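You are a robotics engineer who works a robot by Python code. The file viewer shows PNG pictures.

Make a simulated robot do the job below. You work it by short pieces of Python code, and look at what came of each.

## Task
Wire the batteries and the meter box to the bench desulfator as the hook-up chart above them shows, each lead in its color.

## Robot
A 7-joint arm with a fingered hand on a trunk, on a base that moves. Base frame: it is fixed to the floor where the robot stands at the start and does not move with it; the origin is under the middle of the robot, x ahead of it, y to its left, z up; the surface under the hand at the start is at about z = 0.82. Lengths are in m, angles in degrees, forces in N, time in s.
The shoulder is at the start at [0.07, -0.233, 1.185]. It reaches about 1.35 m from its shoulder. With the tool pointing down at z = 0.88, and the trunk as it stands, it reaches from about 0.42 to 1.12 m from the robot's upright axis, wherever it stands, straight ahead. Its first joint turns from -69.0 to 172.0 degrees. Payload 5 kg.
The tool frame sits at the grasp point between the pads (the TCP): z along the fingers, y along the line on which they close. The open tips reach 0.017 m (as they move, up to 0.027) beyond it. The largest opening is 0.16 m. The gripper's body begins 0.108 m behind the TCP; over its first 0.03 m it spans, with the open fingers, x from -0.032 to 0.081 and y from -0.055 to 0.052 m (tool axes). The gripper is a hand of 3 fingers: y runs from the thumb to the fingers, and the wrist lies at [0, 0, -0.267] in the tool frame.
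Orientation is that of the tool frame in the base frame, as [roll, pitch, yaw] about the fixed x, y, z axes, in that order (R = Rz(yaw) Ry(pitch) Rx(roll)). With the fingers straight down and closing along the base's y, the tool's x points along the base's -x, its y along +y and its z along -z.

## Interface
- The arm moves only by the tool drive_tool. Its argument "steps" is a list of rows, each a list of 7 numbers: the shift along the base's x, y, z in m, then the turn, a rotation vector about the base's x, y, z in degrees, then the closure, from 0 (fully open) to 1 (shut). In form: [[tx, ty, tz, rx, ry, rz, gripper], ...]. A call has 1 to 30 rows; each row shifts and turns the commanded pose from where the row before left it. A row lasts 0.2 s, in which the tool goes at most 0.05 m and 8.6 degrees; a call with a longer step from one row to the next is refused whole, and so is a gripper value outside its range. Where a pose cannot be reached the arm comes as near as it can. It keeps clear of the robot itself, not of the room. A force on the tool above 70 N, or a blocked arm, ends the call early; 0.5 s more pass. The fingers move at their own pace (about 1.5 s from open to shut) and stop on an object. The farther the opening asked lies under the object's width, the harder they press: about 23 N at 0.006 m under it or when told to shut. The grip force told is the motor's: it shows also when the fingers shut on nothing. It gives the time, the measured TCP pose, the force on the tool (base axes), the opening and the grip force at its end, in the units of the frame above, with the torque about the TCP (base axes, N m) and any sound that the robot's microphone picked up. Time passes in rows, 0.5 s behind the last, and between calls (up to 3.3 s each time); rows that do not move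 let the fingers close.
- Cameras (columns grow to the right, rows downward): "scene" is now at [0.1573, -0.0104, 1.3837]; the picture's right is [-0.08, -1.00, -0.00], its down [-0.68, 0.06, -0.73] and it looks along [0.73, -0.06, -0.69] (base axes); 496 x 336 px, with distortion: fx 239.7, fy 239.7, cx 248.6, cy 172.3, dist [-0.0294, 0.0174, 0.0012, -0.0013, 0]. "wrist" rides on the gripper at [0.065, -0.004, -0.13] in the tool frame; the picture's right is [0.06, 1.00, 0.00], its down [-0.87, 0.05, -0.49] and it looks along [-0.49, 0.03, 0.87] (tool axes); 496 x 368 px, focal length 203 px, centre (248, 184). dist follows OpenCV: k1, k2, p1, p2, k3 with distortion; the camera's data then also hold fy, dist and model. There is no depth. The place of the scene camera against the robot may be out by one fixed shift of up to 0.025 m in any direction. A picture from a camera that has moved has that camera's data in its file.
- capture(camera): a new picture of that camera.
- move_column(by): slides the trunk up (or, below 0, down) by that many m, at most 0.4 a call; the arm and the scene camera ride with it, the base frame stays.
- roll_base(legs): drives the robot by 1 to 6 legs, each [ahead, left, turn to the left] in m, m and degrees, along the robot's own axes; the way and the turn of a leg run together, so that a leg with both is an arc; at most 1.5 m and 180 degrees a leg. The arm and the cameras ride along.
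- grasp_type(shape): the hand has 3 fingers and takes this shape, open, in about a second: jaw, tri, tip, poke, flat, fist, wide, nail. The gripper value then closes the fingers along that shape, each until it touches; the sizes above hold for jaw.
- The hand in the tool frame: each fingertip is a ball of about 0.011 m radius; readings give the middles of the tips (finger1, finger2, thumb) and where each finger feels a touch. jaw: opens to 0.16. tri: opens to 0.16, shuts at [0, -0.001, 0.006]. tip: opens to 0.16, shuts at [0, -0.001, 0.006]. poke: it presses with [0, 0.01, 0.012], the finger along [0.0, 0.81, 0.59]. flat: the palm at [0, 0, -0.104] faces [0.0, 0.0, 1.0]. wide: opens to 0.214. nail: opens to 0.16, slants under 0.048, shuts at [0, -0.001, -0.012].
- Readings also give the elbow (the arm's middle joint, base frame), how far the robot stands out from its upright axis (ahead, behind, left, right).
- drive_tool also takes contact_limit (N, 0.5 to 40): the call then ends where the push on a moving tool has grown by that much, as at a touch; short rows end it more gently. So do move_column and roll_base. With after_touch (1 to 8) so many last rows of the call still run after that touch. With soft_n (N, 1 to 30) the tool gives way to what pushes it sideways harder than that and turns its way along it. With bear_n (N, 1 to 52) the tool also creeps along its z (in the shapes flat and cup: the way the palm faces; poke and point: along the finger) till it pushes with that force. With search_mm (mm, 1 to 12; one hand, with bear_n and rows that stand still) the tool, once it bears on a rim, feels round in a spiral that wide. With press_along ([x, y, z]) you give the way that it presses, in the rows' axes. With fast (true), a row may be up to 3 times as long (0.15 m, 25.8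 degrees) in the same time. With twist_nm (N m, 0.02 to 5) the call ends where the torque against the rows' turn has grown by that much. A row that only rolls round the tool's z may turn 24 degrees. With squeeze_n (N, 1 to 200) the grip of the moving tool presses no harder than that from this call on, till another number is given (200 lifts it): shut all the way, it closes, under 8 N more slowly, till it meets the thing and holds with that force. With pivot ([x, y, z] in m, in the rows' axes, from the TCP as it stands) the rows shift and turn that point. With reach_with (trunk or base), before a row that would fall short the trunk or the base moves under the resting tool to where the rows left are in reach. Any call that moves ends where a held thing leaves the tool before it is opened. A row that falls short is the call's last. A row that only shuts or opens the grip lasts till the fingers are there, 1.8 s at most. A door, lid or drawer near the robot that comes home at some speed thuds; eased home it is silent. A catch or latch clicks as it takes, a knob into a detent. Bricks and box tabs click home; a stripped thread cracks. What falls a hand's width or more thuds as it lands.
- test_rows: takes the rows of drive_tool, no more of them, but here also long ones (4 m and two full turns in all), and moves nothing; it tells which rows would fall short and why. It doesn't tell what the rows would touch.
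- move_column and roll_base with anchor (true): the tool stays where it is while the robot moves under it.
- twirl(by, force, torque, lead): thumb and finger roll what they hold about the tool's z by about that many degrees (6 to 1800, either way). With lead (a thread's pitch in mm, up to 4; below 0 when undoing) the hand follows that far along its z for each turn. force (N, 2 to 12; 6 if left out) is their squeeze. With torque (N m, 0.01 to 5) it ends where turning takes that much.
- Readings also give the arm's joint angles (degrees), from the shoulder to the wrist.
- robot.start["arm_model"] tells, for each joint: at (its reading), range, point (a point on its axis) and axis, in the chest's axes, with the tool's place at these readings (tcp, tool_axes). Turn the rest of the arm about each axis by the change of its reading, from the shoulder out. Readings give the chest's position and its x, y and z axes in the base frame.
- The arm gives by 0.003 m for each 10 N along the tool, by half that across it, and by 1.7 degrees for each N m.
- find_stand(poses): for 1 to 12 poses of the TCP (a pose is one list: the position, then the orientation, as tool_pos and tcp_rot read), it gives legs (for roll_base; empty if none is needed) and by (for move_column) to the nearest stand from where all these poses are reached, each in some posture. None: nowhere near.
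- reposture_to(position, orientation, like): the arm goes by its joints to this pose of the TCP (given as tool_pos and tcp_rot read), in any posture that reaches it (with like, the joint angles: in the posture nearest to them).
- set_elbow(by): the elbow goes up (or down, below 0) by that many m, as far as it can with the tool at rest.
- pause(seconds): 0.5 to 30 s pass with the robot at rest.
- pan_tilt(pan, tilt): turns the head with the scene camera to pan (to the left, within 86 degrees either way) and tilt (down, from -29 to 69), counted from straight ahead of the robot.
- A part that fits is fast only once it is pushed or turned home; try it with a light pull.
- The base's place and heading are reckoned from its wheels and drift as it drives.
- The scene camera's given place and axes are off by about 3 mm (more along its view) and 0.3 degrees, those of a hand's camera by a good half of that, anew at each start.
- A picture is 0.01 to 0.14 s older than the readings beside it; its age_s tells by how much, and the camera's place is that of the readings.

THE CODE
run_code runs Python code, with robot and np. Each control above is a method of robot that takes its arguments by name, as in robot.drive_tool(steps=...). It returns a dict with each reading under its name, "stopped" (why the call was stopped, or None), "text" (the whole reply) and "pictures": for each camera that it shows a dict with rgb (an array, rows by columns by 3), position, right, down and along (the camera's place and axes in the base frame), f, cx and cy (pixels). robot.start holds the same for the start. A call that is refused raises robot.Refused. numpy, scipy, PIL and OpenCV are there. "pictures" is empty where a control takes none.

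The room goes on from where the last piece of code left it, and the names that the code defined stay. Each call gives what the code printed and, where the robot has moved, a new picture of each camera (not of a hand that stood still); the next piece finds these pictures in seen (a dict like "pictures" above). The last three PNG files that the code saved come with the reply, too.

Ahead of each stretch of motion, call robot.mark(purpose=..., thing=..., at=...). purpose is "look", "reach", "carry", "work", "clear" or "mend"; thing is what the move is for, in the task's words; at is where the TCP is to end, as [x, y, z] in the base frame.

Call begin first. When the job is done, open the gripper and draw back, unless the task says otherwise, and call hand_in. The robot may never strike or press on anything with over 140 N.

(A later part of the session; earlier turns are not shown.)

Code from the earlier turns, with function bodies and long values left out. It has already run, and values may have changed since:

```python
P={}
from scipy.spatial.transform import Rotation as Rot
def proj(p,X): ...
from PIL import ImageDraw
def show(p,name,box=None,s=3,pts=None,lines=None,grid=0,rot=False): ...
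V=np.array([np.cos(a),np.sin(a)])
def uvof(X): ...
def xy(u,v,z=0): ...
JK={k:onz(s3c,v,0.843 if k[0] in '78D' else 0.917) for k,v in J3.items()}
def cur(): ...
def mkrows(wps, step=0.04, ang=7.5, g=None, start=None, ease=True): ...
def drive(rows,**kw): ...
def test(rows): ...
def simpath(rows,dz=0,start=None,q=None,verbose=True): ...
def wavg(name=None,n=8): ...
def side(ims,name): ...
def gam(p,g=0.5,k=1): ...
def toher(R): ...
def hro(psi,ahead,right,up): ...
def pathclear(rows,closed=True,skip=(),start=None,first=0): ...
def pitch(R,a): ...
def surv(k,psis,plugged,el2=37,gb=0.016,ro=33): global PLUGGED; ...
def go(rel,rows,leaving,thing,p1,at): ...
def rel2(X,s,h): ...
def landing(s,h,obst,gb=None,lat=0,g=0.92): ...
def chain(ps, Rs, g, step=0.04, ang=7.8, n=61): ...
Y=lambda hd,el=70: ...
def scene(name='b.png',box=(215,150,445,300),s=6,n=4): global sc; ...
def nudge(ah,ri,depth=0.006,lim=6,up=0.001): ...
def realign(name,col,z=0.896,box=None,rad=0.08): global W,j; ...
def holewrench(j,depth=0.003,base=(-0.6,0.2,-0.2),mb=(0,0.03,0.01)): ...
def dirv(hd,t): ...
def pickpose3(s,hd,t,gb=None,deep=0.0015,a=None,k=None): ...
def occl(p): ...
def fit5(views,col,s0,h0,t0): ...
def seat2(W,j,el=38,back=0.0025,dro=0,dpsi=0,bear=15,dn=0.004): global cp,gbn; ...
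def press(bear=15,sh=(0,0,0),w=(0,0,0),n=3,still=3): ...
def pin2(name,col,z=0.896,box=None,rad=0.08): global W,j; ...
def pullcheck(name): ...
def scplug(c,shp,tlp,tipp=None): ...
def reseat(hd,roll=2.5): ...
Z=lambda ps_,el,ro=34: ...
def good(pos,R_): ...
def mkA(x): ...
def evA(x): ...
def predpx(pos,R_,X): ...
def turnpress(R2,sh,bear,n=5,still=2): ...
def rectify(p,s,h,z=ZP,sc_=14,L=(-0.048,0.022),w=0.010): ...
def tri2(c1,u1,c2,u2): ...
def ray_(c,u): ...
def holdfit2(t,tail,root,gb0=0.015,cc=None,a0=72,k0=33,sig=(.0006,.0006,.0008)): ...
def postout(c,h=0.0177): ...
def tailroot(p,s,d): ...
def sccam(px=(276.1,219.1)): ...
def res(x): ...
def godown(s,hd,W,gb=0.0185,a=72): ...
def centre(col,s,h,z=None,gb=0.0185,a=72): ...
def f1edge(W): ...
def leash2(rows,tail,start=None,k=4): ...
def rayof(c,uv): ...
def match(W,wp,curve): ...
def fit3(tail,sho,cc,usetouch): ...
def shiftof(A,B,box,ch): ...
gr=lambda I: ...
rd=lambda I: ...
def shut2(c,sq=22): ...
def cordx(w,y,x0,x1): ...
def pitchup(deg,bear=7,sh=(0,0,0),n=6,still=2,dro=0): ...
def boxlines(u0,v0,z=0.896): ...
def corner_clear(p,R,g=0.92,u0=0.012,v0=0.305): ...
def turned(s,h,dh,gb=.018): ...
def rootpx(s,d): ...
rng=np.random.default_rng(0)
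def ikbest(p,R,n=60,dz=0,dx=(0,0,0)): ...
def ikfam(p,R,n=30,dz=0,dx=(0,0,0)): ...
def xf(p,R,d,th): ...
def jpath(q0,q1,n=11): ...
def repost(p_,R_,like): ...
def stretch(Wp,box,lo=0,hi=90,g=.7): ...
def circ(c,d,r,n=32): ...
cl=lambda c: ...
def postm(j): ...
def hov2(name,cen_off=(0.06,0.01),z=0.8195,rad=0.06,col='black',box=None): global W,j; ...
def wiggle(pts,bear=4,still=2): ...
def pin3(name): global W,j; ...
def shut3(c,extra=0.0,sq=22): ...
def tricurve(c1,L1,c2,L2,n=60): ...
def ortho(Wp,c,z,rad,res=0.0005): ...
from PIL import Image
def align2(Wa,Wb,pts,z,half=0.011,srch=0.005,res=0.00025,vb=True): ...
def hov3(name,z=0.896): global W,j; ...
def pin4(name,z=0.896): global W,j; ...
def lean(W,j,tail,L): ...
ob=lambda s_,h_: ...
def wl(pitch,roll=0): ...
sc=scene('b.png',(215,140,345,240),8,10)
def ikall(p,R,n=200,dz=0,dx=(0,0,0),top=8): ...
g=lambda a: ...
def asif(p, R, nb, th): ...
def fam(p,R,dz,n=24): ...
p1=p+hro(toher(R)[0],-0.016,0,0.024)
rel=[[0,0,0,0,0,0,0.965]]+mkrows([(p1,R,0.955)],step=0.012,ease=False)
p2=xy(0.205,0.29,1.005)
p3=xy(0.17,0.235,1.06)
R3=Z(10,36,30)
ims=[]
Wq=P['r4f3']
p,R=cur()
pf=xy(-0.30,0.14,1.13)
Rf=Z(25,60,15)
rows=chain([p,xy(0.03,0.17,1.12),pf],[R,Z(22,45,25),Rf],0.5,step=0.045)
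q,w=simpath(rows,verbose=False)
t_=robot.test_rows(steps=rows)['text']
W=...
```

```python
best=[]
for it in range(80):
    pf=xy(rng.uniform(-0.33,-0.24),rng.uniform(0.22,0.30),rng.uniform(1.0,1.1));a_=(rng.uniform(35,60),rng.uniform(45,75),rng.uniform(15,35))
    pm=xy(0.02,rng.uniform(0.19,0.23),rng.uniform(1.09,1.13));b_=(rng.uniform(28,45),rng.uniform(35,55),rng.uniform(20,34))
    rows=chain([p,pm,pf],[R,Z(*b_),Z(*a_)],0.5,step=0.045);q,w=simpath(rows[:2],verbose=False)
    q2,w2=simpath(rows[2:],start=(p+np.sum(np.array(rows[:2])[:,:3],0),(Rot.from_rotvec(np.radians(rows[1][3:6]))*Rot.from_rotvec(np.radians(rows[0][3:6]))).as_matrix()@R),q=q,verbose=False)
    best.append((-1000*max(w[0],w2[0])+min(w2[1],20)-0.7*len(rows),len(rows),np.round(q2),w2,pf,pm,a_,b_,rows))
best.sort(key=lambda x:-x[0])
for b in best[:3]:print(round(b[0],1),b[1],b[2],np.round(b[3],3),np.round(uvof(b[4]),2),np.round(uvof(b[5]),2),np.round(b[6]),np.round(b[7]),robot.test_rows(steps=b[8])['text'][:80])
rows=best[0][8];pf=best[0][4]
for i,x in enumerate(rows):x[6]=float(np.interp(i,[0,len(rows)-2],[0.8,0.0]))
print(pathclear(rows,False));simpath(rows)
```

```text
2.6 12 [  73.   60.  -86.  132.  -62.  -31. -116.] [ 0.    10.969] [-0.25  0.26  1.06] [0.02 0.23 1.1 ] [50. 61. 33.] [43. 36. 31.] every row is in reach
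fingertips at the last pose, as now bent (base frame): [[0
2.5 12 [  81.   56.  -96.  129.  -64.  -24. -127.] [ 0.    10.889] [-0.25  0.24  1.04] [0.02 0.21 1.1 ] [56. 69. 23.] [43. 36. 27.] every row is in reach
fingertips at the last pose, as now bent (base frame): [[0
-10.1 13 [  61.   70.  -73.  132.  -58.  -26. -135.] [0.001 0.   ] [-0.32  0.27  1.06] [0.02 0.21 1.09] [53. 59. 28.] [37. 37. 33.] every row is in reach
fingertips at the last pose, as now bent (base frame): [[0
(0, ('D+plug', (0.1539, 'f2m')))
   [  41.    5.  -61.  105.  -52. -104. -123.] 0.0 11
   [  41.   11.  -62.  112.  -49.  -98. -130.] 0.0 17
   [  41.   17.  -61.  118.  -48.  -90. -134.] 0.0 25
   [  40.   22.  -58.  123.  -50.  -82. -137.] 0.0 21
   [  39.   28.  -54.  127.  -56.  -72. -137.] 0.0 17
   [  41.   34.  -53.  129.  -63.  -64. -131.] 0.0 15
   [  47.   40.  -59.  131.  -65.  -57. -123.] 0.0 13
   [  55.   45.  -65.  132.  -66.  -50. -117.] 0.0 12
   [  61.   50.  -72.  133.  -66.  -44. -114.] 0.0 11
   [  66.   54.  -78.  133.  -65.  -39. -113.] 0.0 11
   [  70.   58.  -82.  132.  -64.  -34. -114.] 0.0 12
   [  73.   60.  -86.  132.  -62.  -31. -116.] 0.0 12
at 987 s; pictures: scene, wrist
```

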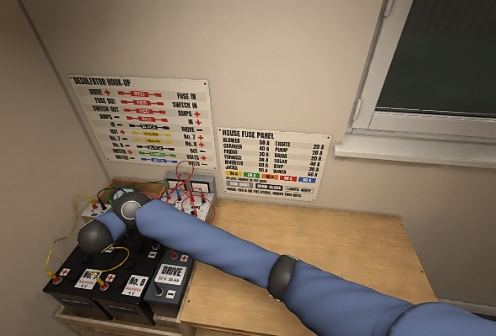

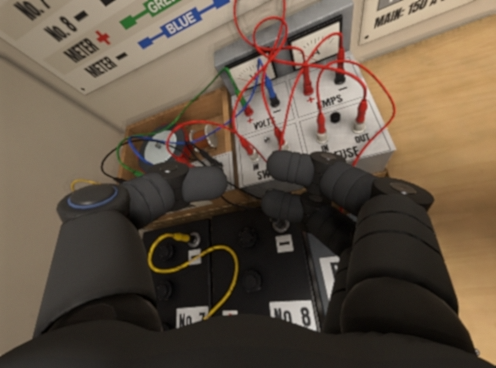

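```python
robot.mark(purpose="clear",thing="the wired batteries and meter box",at=list(map(float,pf)))
r=drive(rows)
scene('b.png',(30,140,240,320),6.5,16)
show(gam(sc,.75),'a.png',(60,65,225,180),8)
W=wavg('z1',20);show(gam(W,.6),'c.png',s=2.5)
```

```text
pos [0.8246, -0.0242, 1.062] rot [-163.2, -24.3, -5.6] F [0.3, 0.4, -0.1] M [-0.02, -0.01, 0.0] open 0.1602 gf 0.0 q [58.6, 57.2, -67.1, 132.1, -72.9, -33.0, -115.5] STOP: None
    fingertips: [[0.0154, 0.09, 0.006], [-0.0147, 0.0919, 0.0067], [-0.0004, -0.0919, 0.0051]]
    joints allow a turn about the tool's z of: [290.0, -50.0]
noise 0.7288307079957297
at 991 s; pictures: scene, wrist, b.png, a.png, c.png
```

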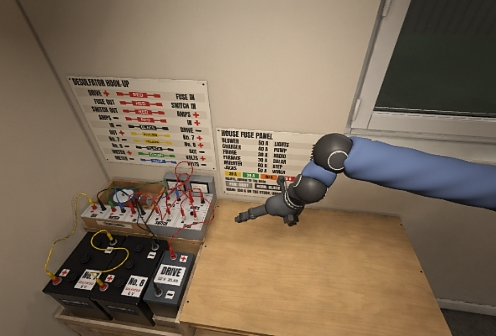

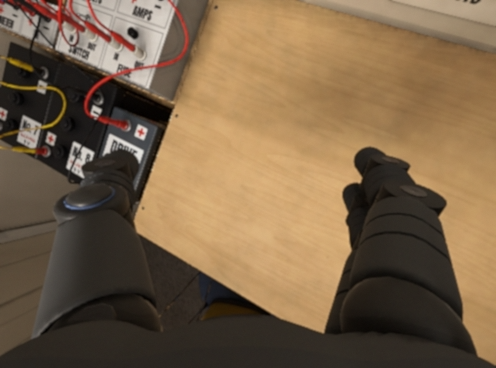

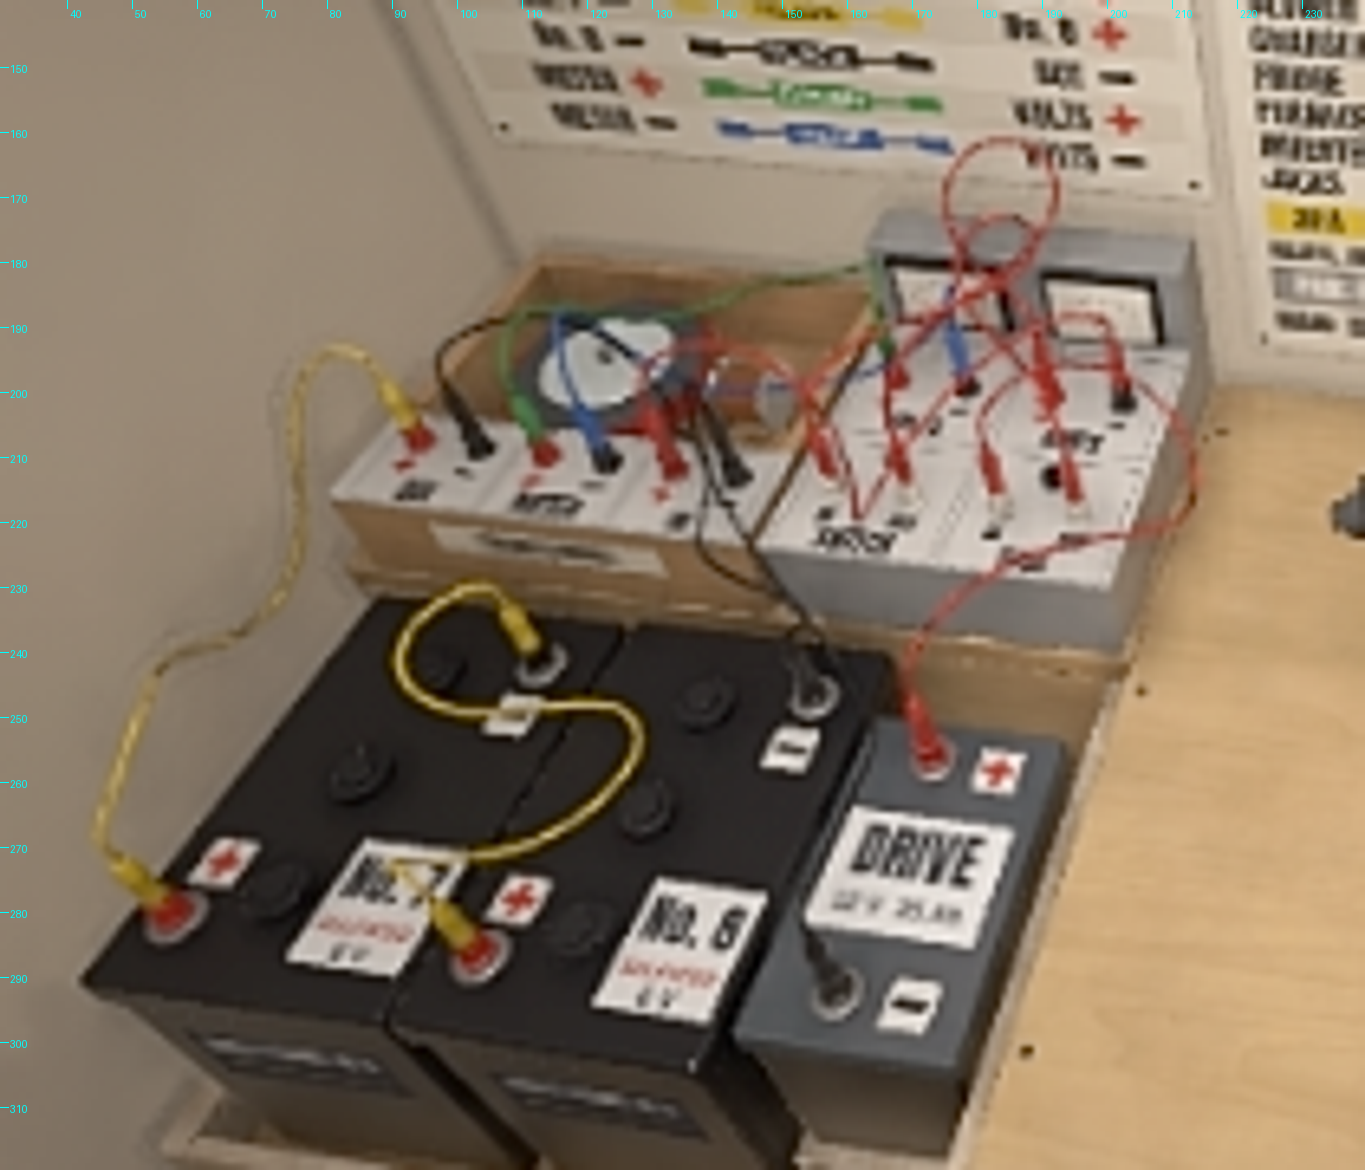

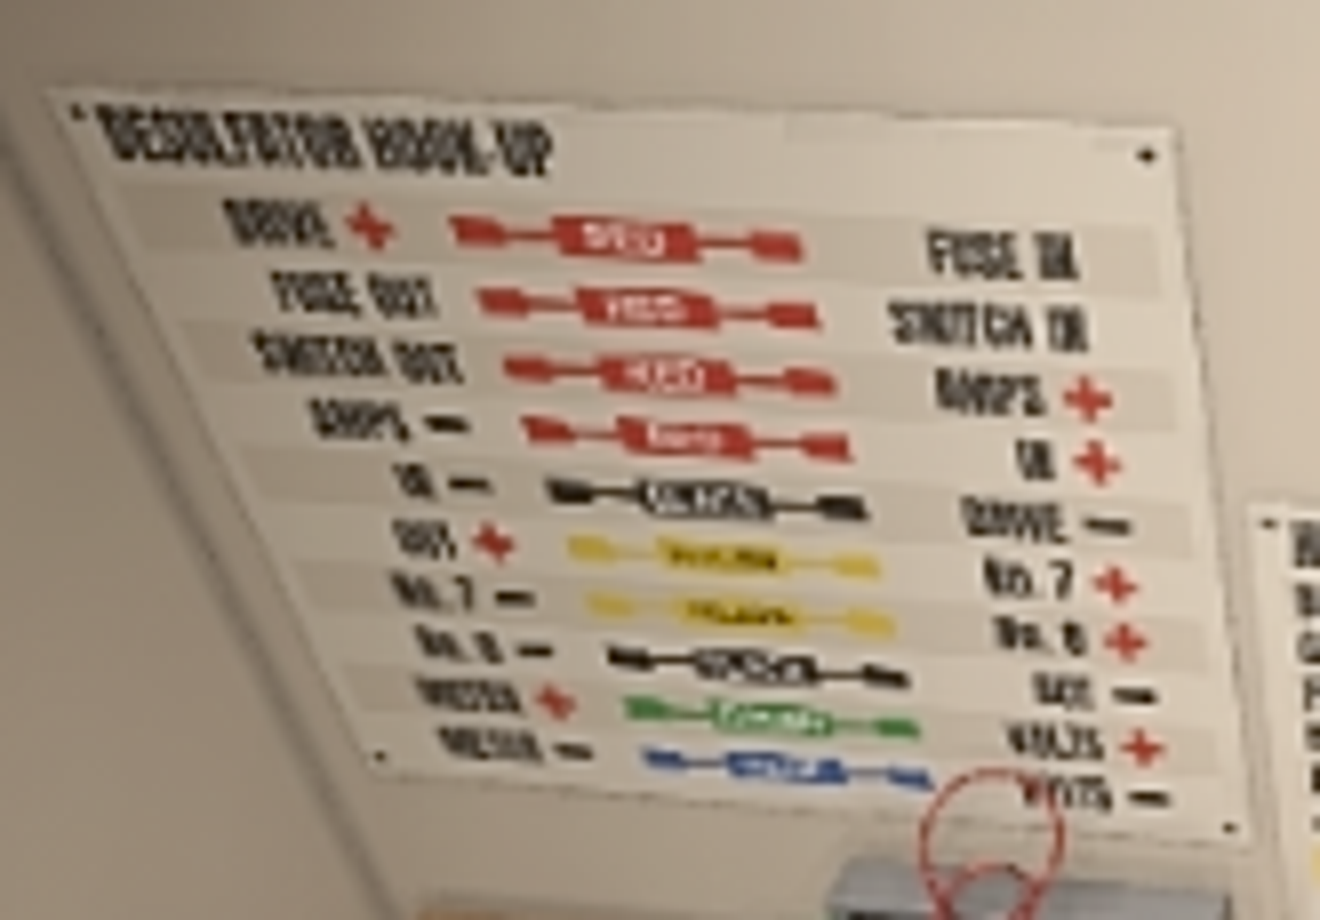

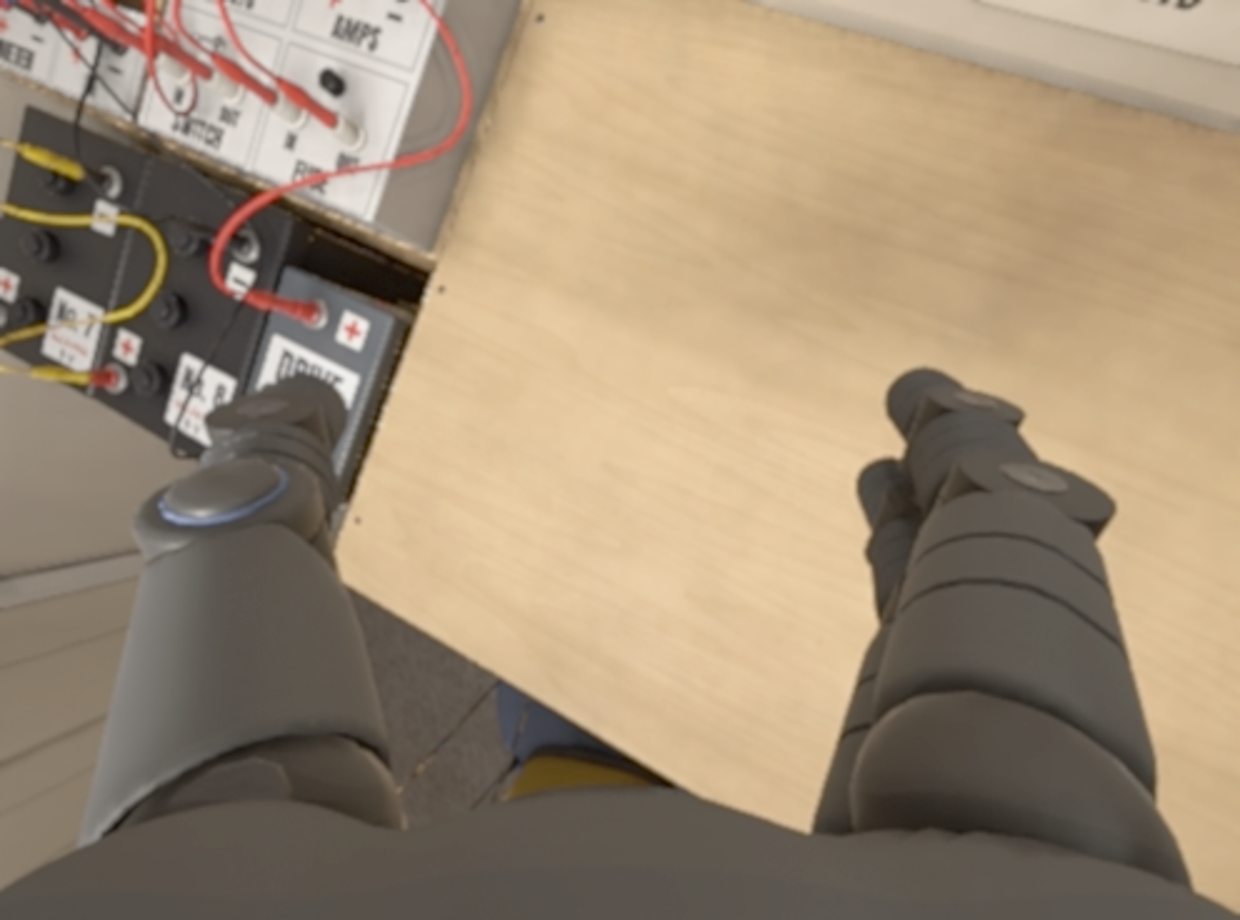

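```python
T0=xy(0.183,0.372,0.897);c_=[]
for n,Wq in P.items():
    if isinstance(Wq,dict) and 'rgb' in Wq and Wq['rgb'].shape[0]==368 and 'position' in Wq:
        d=T0-np.array(Wq['position'])
        if d@np.array(Wq['along'])<0.05 or np.linalg.norm(d)>0.45:continue
        uv=proj(Wq,T0)
        if 20<uv[0]<476 and 16<uv[1]<140:c_.append((n,uv,np.linalg.norm(d)))
print(len(c_),[x[0] for x in c_])
sel=c_[:3]+[c_[len(c_)//4],c_[len(c_)//2]]+[x for x in c_ if x[0] in('r3g4','r4l','z0','z1')]
sel+=[('r5f6',proj(P['r5f6'],T0),0.15),('r3g4',proj(P['r3g4'],T0),0.2)]
ims=[]
for n,uv,dd in sel[:10]:
    Wq=P[n];hw=int(max(12,0.022*203/dd));im=show(gam(Wq,.8),None,(uv[0]-hw,uv[1]-hw*1.4,uv[0]+hw,uv[1]+hw*.6),280/(2*hw),lines=[[T0,T0+[0,0,0.02]],[T0,T0+0.01*np.r_[V,0]]]).resize((280,280));ImageDraw.Draw(im).text((4,4),n,fill=(0,0,255));ims.append(im)
o=Image.new('RGB',(1400,560))
for i,im in enumerate(ims):o.paste(im,(280*(i%5),280*(i//5)))
o.save('a.png')
```

```text
24 ['W23', 'W71', 'W72', 'W73', 'W89', 'b2look', 'b2f1', 'b2f2', 'r4f1', 'r4f2', 'r4f3', 'b2h', 'b2h2', 'b2h3', 'b2h4', 'b2f3', 'b2f4', 'b2f5', 'b2f6', 'b2f7', 'b2f8', 'r4l', 'r4v', 'r4f']
at 991 s; pictures: a.png
```

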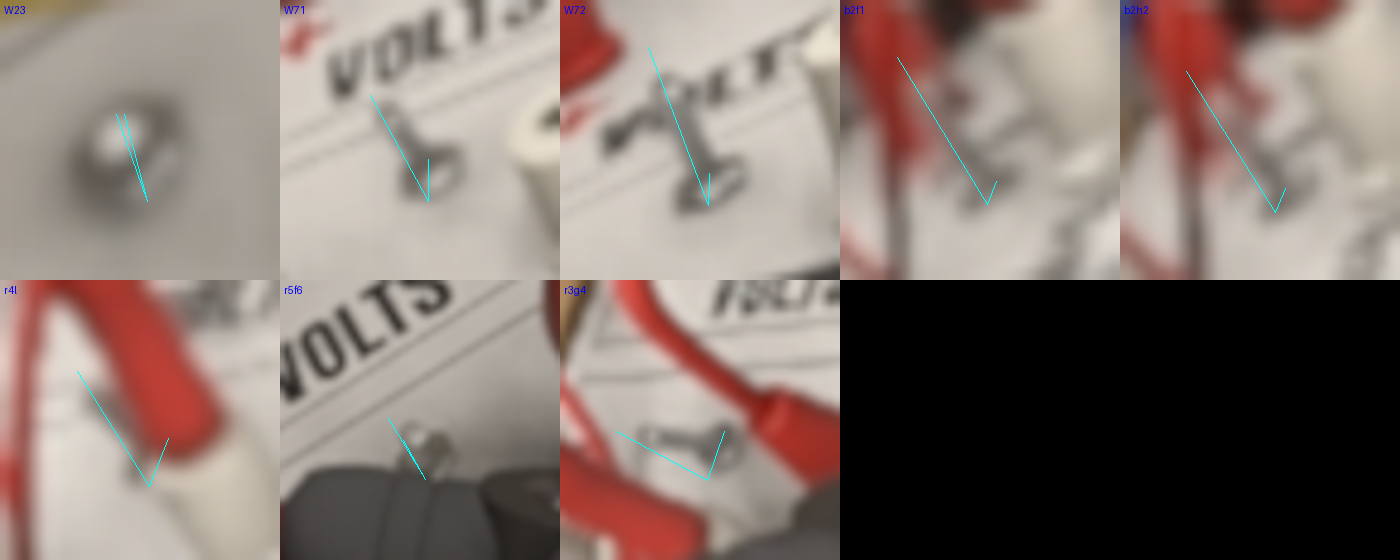

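Request:
hand_in()

```text
Handed in.
```

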